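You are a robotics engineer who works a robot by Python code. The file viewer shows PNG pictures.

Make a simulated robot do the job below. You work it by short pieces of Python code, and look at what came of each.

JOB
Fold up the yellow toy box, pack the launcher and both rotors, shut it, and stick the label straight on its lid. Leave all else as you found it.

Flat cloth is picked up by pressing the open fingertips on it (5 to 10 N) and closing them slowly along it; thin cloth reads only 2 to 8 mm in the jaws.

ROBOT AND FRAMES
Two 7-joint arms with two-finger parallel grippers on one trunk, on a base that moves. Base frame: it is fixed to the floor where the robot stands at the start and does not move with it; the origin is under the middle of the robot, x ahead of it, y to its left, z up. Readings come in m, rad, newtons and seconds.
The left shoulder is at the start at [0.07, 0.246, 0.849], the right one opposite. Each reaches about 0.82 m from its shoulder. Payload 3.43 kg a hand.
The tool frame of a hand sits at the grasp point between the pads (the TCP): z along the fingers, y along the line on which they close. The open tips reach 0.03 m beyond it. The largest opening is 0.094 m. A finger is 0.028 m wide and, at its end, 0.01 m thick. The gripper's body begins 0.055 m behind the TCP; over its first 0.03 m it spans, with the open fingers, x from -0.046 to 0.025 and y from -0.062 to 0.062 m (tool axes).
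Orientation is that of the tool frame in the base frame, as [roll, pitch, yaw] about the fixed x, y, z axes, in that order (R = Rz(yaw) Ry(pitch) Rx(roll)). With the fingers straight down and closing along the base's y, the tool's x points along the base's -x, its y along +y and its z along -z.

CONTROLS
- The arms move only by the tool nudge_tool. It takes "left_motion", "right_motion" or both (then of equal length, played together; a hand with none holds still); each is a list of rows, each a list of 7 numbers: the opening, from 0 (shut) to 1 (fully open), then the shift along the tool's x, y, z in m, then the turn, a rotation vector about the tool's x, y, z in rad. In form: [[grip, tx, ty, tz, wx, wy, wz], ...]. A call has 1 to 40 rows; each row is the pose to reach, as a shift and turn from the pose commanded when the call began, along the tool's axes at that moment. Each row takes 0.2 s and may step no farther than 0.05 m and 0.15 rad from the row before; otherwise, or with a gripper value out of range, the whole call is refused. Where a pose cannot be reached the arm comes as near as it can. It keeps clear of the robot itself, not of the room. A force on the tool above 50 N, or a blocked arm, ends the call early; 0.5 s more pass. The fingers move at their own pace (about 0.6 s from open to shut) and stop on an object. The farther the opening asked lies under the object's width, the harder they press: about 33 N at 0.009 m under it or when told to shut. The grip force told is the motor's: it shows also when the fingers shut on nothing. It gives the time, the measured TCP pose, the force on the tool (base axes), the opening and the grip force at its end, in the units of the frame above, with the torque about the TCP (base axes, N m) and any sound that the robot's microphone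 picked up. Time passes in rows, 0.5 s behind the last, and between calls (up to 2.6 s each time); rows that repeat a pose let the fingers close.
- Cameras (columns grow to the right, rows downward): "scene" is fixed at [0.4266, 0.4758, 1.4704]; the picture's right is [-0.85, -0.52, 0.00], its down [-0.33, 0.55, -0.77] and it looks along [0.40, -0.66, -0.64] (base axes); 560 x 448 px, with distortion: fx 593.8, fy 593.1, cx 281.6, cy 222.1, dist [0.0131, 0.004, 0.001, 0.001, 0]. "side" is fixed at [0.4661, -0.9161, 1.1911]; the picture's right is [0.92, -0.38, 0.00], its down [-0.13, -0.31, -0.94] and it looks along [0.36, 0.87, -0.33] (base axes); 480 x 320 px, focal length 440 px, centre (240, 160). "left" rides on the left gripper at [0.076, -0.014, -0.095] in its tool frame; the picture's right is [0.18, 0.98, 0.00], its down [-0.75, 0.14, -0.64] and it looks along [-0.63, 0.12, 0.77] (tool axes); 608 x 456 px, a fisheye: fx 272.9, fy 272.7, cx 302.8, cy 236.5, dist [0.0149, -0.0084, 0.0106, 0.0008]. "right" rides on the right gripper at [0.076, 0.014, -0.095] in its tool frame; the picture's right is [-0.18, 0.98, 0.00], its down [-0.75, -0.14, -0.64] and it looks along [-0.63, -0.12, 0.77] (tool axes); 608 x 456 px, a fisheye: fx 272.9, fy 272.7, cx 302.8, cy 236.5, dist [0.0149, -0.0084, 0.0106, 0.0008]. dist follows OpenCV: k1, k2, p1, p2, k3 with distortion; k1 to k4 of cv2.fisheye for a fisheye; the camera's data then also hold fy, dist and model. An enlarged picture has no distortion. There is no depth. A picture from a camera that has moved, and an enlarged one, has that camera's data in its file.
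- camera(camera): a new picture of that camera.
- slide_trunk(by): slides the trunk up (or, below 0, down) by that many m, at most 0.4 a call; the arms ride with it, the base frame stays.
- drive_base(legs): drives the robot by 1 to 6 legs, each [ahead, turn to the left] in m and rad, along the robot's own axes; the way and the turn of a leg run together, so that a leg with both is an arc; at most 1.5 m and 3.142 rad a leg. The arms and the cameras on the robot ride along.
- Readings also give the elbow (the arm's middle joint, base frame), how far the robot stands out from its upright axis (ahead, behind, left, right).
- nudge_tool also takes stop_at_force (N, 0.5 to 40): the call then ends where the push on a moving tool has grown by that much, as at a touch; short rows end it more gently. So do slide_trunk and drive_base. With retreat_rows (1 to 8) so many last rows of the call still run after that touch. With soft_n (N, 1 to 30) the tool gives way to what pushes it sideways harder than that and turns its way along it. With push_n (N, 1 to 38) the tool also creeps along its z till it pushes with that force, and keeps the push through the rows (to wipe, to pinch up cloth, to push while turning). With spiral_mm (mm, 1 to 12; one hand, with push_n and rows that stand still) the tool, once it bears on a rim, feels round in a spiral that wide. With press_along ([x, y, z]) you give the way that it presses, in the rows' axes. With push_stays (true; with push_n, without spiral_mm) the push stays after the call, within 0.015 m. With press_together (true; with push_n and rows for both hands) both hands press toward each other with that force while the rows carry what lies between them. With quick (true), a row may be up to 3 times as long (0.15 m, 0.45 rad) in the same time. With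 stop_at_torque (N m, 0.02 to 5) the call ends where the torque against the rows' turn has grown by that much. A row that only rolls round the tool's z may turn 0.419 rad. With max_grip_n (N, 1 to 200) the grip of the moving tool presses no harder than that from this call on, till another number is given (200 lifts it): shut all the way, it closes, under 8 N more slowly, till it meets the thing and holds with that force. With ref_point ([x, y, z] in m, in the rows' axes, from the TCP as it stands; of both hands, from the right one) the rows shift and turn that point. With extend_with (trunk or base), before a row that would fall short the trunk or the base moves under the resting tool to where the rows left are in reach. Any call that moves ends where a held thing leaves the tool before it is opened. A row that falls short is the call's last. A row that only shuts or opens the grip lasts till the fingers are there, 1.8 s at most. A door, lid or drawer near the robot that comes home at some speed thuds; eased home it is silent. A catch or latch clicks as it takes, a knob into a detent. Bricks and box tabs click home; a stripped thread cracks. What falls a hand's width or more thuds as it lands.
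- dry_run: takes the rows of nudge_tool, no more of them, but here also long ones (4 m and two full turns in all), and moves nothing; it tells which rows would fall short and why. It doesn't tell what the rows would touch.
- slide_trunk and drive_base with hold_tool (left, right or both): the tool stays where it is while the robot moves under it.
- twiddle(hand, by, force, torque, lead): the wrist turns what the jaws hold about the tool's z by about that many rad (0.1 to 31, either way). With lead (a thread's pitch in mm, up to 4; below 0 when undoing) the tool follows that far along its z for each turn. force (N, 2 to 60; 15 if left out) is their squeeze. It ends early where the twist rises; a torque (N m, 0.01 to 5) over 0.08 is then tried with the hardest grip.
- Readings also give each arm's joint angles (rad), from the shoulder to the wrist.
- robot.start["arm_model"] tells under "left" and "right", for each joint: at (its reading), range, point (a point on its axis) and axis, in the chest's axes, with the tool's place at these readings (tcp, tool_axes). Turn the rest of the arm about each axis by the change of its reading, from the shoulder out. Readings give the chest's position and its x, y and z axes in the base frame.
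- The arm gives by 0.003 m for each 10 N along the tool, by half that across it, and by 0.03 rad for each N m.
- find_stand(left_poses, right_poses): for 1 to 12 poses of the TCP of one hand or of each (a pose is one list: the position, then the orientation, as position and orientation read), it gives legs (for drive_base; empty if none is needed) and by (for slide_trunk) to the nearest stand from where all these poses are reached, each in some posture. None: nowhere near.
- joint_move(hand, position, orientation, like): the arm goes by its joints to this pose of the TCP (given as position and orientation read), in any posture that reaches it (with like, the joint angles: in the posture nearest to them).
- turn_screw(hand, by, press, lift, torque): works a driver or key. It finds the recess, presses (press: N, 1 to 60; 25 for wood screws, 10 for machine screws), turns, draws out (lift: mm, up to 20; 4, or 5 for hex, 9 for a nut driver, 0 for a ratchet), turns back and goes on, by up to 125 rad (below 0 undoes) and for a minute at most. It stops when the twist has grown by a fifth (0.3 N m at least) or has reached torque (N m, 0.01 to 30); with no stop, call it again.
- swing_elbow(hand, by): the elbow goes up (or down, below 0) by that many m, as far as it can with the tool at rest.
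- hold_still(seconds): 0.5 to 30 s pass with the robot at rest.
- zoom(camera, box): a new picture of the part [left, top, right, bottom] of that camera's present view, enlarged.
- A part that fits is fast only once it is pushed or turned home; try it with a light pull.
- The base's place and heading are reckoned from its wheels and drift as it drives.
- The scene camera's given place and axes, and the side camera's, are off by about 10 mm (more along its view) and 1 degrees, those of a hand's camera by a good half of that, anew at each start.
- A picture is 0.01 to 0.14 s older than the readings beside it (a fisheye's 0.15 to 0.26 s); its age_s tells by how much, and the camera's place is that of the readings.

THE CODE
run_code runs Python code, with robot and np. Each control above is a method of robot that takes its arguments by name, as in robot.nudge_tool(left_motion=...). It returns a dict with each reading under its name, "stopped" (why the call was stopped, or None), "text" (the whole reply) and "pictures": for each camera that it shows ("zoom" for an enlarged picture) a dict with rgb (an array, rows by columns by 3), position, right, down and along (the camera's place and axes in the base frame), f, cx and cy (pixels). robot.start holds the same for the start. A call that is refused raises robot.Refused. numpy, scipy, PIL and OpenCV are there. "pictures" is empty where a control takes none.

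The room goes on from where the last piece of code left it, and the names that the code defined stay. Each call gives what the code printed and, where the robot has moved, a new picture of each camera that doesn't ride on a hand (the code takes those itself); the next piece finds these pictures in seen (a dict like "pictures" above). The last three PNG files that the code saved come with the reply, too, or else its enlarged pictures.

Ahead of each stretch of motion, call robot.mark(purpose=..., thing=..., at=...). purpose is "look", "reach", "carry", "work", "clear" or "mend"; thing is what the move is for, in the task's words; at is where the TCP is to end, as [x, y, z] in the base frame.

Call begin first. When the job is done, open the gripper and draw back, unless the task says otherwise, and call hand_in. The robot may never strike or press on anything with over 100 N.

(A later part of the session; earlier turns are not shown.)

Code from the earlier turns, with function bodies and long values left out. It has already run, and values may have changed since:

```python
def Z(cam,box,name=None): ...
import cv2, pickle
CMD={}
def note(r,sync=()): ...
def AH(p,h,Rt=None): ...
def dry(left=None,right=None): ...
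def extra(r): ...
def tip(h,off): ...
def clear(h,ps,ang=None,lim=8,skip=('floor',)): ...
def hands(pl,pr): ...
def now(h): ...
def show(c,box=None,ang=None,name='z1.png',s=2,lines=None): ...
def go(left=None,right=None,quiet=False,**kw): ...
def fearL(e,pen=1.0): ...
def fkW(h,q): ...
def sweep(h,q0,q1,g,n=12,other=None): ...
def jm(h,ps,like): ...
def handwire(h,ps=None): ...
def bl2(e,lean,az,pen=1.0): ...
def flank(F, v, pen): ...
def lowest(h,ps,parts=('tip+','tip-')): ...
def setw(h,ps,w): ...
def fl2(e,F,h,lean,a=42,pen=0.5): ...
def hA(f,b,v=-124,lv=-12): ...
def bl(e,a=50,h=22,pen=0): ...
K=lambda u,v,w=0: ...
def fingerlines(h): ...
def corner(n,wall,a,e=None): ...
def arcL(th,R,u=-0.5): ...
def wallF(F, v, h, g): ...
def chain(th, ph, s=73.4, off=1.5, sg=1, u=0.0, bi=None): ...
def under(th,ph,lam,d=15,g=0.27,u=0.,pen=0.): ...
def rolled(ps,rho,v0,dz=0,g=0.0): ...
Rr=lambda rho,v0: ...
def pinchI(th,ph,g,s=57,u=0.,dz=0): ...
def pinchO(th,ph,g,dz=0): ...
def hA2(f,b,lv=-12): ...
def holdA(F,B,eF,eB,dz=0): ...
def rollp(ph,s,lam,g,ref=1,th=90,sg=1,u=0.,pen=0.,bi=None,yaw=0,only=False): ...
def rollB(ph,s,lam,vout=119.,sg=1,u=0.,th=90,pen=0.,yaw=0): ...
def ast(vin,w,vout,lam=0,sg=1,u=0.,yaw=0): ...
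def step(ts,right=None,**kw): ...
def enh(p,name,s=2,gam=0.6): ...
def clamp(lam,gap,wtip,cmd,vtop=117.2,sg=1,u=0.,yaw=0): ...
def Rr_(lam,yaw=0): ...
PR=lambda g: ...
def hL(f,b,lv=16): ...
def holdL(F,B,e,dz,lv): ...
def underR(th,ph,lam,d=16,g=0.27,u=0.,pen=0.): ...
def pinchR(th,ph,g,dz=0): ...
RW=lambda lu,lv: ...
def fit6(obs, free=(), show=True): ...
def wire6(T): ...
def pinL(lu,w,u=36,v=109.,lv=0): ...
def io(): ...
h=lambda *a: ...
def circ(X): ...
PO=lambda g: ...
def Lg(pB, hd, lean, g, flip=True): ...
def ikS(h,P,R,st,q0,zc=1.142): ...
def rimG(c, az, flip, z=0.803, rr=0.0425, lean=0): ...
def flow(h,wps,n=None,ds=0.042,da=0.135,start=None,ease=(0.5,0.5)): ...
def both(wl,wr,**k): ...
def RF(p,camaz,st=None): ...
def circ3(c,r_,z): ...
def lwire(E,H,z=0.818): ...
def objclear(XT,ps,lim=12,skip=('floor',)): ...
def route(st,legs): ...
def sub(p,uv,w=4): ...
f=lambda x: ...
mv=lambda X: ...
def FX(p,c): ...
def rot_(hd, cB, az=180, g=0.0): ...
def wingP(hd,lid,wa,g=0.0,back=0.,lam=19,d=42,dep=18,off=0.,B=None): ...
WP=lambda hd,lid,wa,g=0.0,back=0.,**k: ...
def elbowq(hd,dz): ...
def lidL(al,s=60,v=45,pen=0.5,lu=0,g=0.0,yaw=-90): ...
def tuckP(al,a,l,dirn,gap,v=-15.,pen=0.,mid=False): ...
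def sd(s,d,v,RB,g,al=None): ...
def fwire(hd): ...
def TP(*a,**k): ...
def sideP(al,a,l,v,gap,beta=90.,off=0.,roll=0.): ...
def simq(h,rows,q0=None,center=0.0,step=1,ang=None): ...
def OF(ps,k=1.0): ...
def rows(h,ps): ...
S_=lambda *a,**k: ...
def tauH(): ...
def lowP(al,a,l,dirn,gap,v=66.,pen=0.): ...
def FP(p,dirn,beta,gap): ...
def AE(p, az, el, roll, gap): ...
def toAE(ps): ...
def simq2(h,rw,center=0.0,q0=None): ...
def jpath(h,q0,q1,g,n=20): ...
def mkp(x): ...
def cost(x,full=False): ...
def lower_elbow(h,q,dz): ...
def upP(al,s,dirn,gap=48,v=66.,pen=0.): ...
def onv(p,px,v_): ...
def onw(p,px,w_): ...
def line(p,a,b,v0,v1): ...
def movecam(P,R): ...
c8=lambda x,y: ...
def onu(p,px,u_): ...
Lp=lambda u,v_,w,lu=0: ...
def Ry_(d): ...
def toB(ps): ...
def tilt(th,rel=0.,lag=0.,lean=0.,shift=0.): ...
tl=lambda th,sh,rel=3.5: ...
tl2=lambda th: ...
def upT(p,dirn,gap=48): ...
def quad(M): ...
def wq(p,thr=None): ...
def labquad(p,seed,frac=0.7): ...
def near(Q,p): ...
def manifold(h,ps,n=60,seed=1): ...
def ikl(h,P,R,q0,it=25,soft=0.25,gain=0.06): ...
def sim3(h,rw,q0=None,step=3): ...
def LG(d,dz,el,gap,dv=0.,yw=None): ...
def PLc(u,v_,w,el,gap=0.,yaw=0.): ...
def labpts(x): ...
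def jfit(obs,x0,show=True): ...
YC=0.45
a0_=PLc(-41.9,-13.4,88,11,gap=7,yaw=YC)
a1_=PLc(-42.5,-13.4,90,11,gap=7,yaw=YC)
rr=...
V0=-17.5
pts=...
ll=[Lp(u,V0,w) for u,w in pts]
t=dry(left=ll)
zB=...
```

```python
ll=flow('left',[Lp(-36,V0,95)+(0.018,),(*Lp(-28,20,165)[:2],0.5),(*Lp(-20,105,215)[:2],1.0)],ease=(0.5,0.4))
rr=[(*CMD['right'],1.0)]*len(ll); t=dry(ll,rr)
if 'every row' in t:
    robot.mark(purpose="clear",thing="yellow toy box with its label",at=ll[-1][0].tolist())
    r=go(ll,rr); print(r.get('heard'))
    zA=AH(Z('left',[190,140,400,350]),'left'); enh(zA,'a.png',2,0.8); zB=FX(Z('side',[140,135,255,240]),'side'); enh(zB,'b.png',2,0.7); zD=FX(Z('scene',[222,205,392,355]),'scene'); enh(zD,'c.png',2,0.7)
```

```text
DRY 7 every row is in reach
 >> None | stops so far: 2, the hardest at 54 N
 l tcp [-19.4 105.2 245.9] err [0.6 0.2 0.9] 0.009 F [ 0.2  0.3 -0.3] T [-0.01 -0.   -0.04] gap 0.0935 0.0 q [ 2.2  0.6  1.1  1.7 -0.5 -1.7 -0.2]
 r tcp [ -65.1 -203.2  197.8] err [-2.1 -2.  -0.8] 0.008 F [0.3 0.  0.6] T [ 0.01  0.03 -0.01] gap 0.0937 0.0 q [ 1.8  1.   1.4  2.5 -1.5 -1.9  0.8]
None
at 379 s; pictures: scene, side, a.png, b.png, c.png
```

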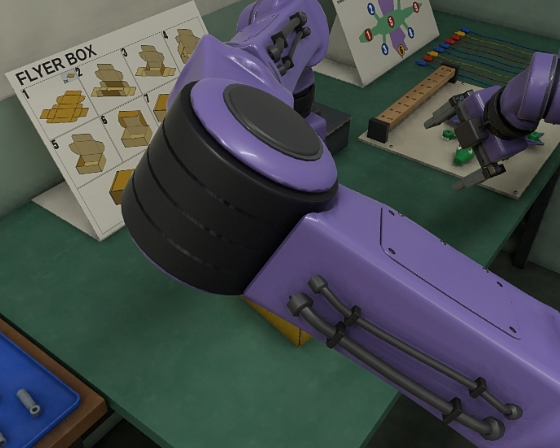

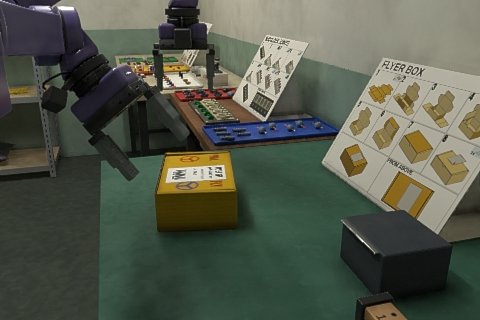

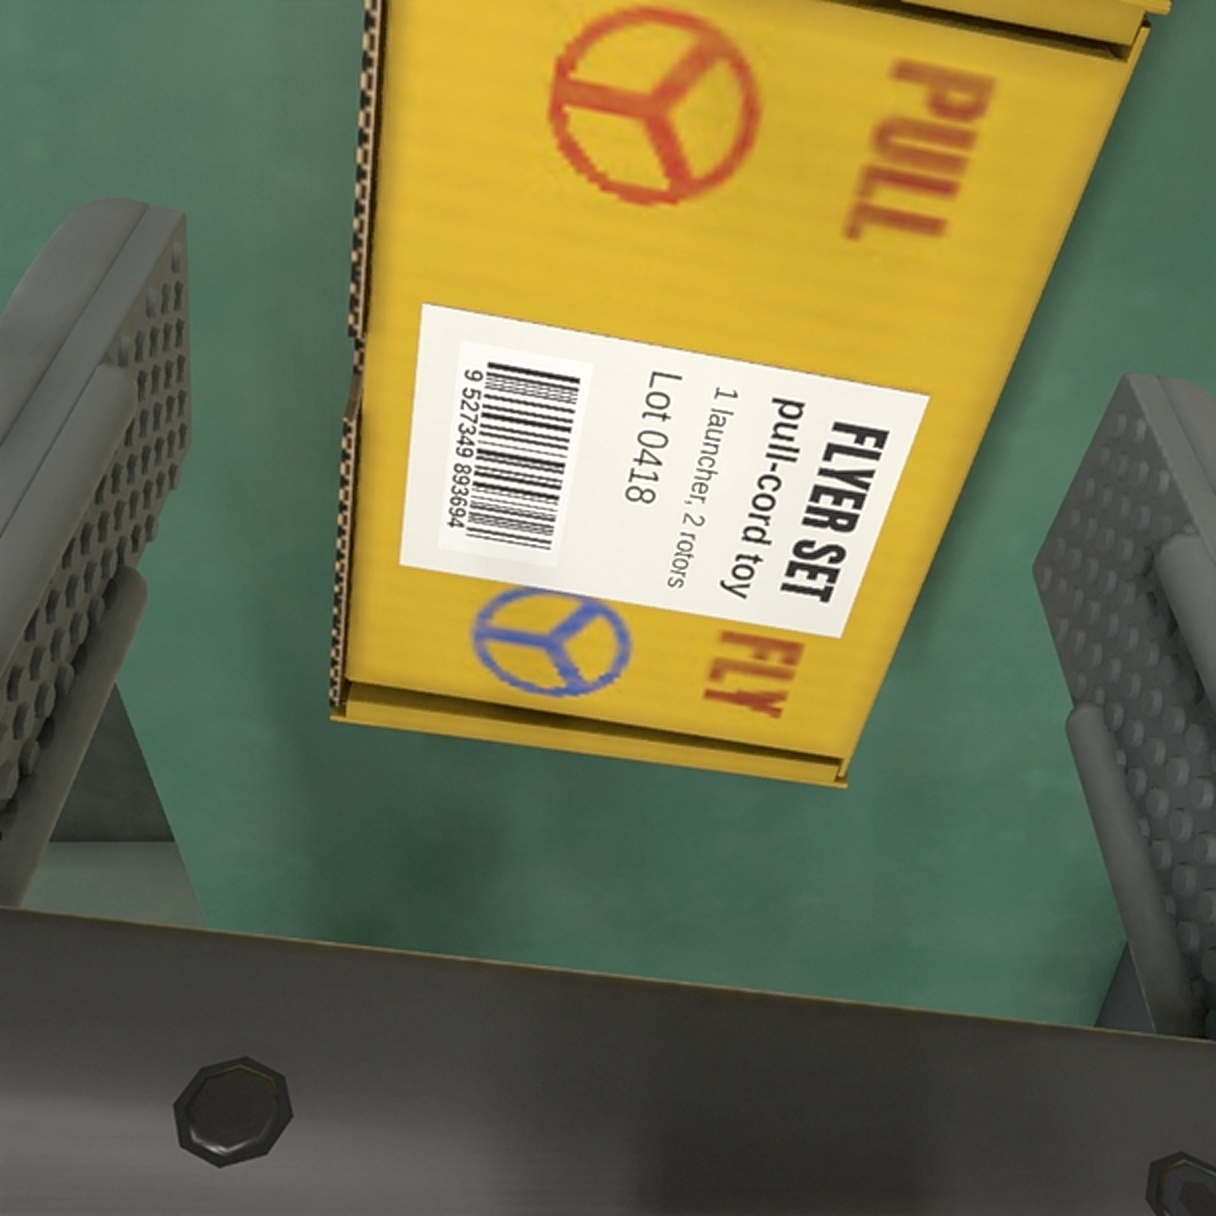

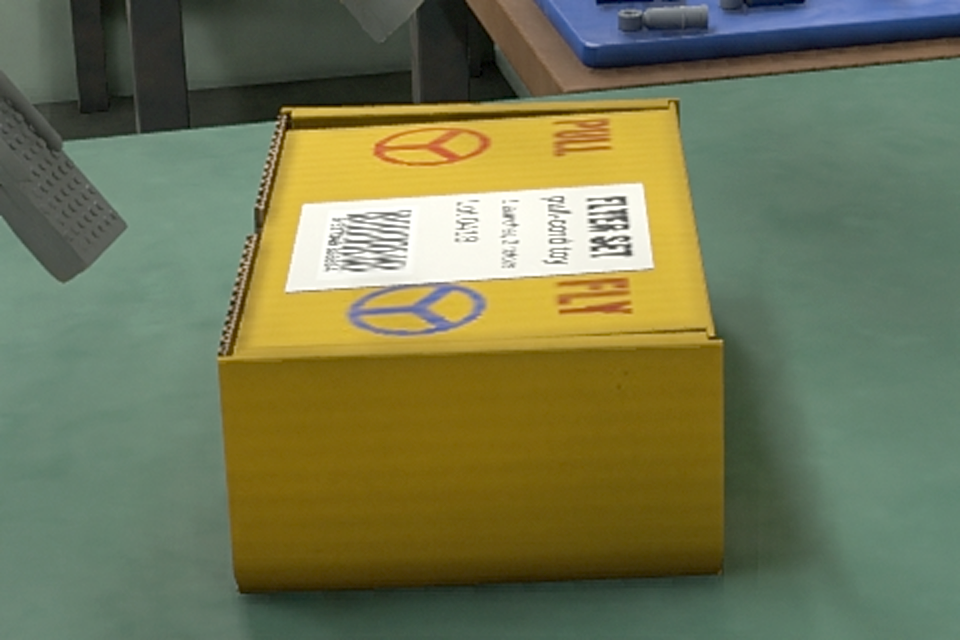

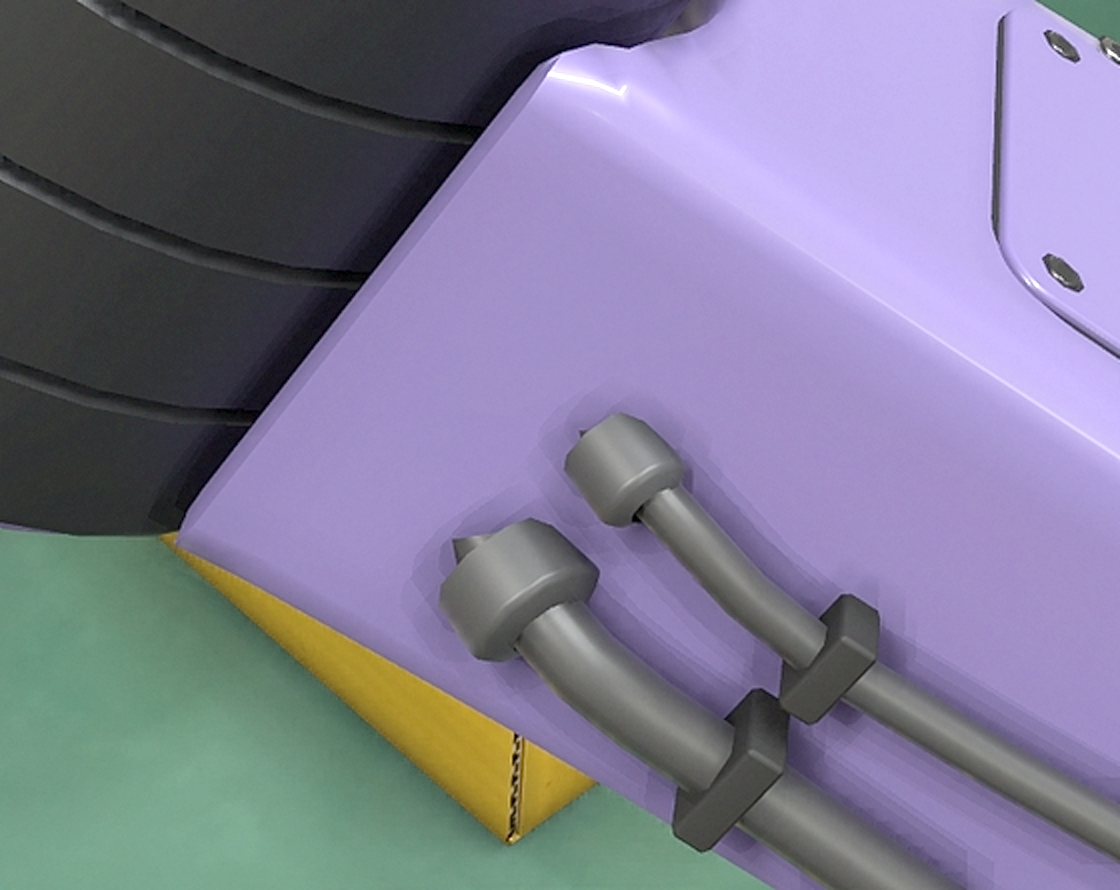

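```python
z0=Z('side',[140,135,255,240])['rgb'].astype(float)
r=robot.hold_still(seconds=4); note(r); extra(r)
z1_=Z('side',[140,135,255,240])['rgb'].astype(float); d=np.abs(cv2.GaussianBlur(z0,(0,0),1.5)-cv2.GaussianBlur(z1_,(0,0),1.5)).mean(2); print('max change',d[40:,100:380].max().round(1))
zA=AH(Z('left',[200,105,430,305]),'left'); enh(zA,'a.png',2,0.8)
```

```text
>> None | stops so far: 2, the hardest at 54 N
max change 1.3
at 383 s; pictures: scene, side, a.png
```

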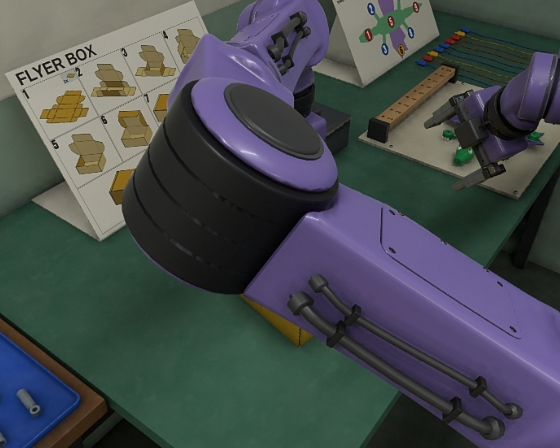

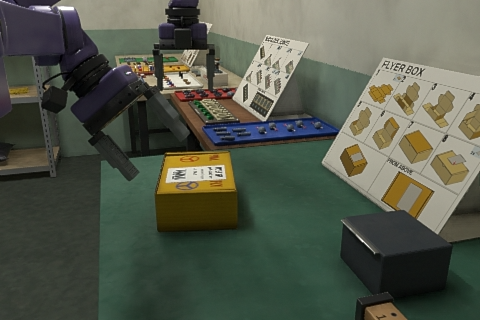

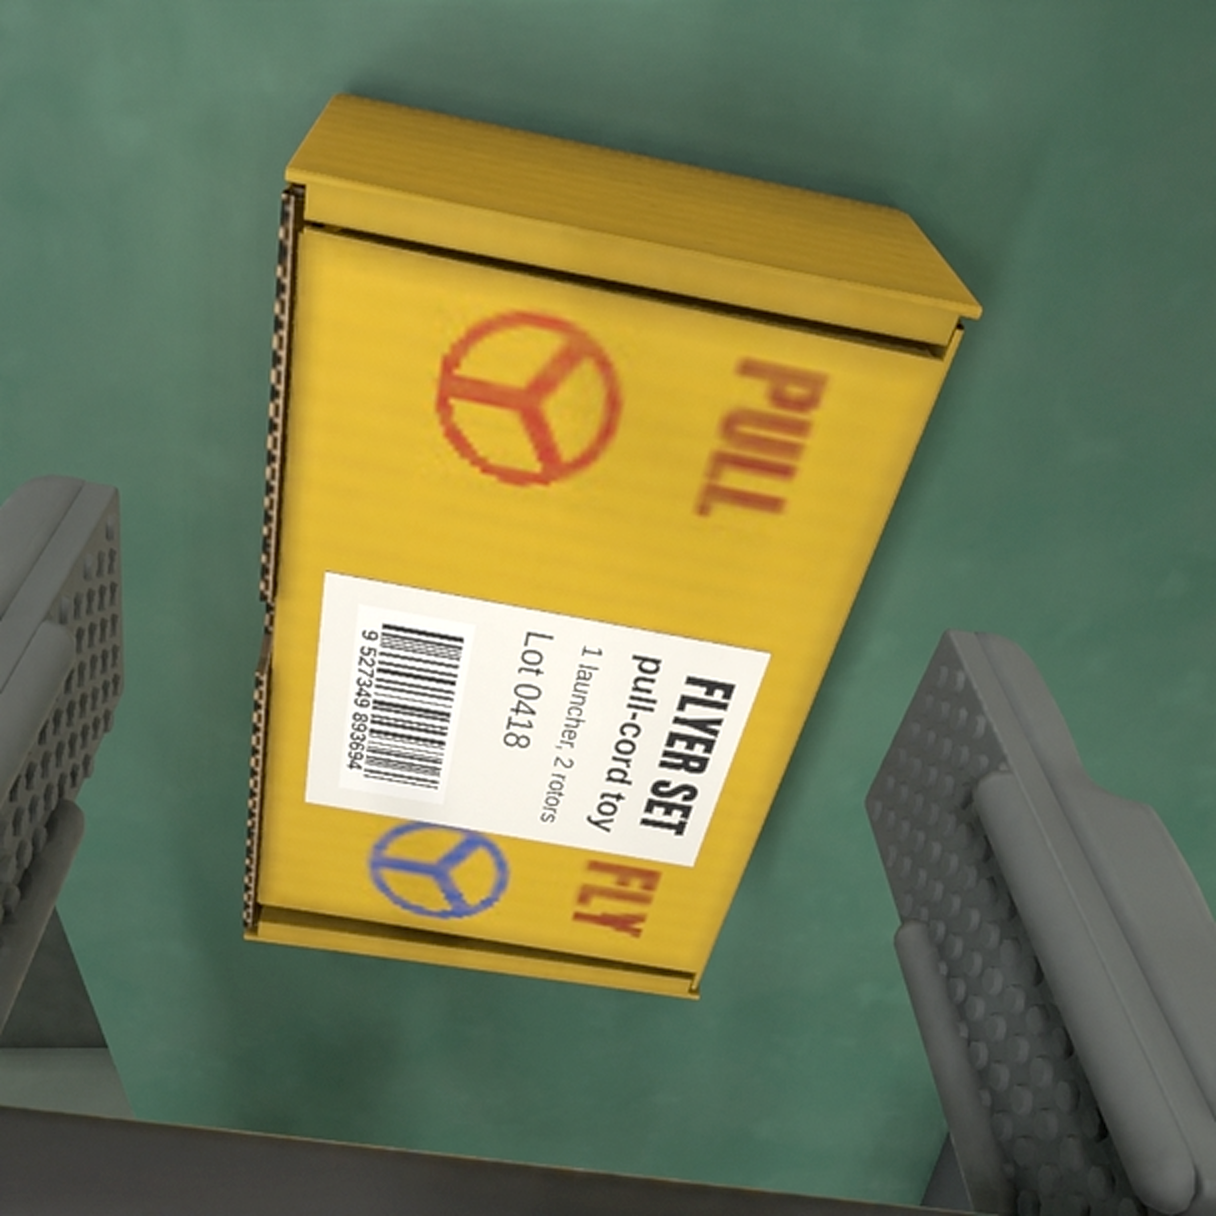

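```python
Hm=cv2.getPerspectiveTransform(np.float32([(303,229),(941,360),(694,976),(259,903)]),np.float32([(-69.4,101.5),(69.4,101.5),(69.4,-101.5),(-69.4,-101.5)]))
Q=cv2.perspectiveTransform(np.float32([[(325,572),(771,653),(694,866),(305,800)]]),Hm)[0]; print(Q.round(1),'centre',Q.mean(0).round(1))
a=(Q[1]+Q[2]-Q[0]-Q[3]); b=(Q[0]+Q[1]-Q[2]-Q[3]); print('skew',np.degrees(np.arctan2(a[1],a[0])).round(2),(np.degrees(np.arctan2(b[1],b[0]))-90).round(2))
```

```text
[[-58.4  20.5]
 [ 56.5  21.2]
 [ 56.9 -55.3]
 [-58.2 -55.9]] centre [ -0.8 -17.4]
skew 0.32 0.25
at 383 s; pictures: none, as the robot has not moved
```

Request:
hand_in()

```text
Handed in.
```

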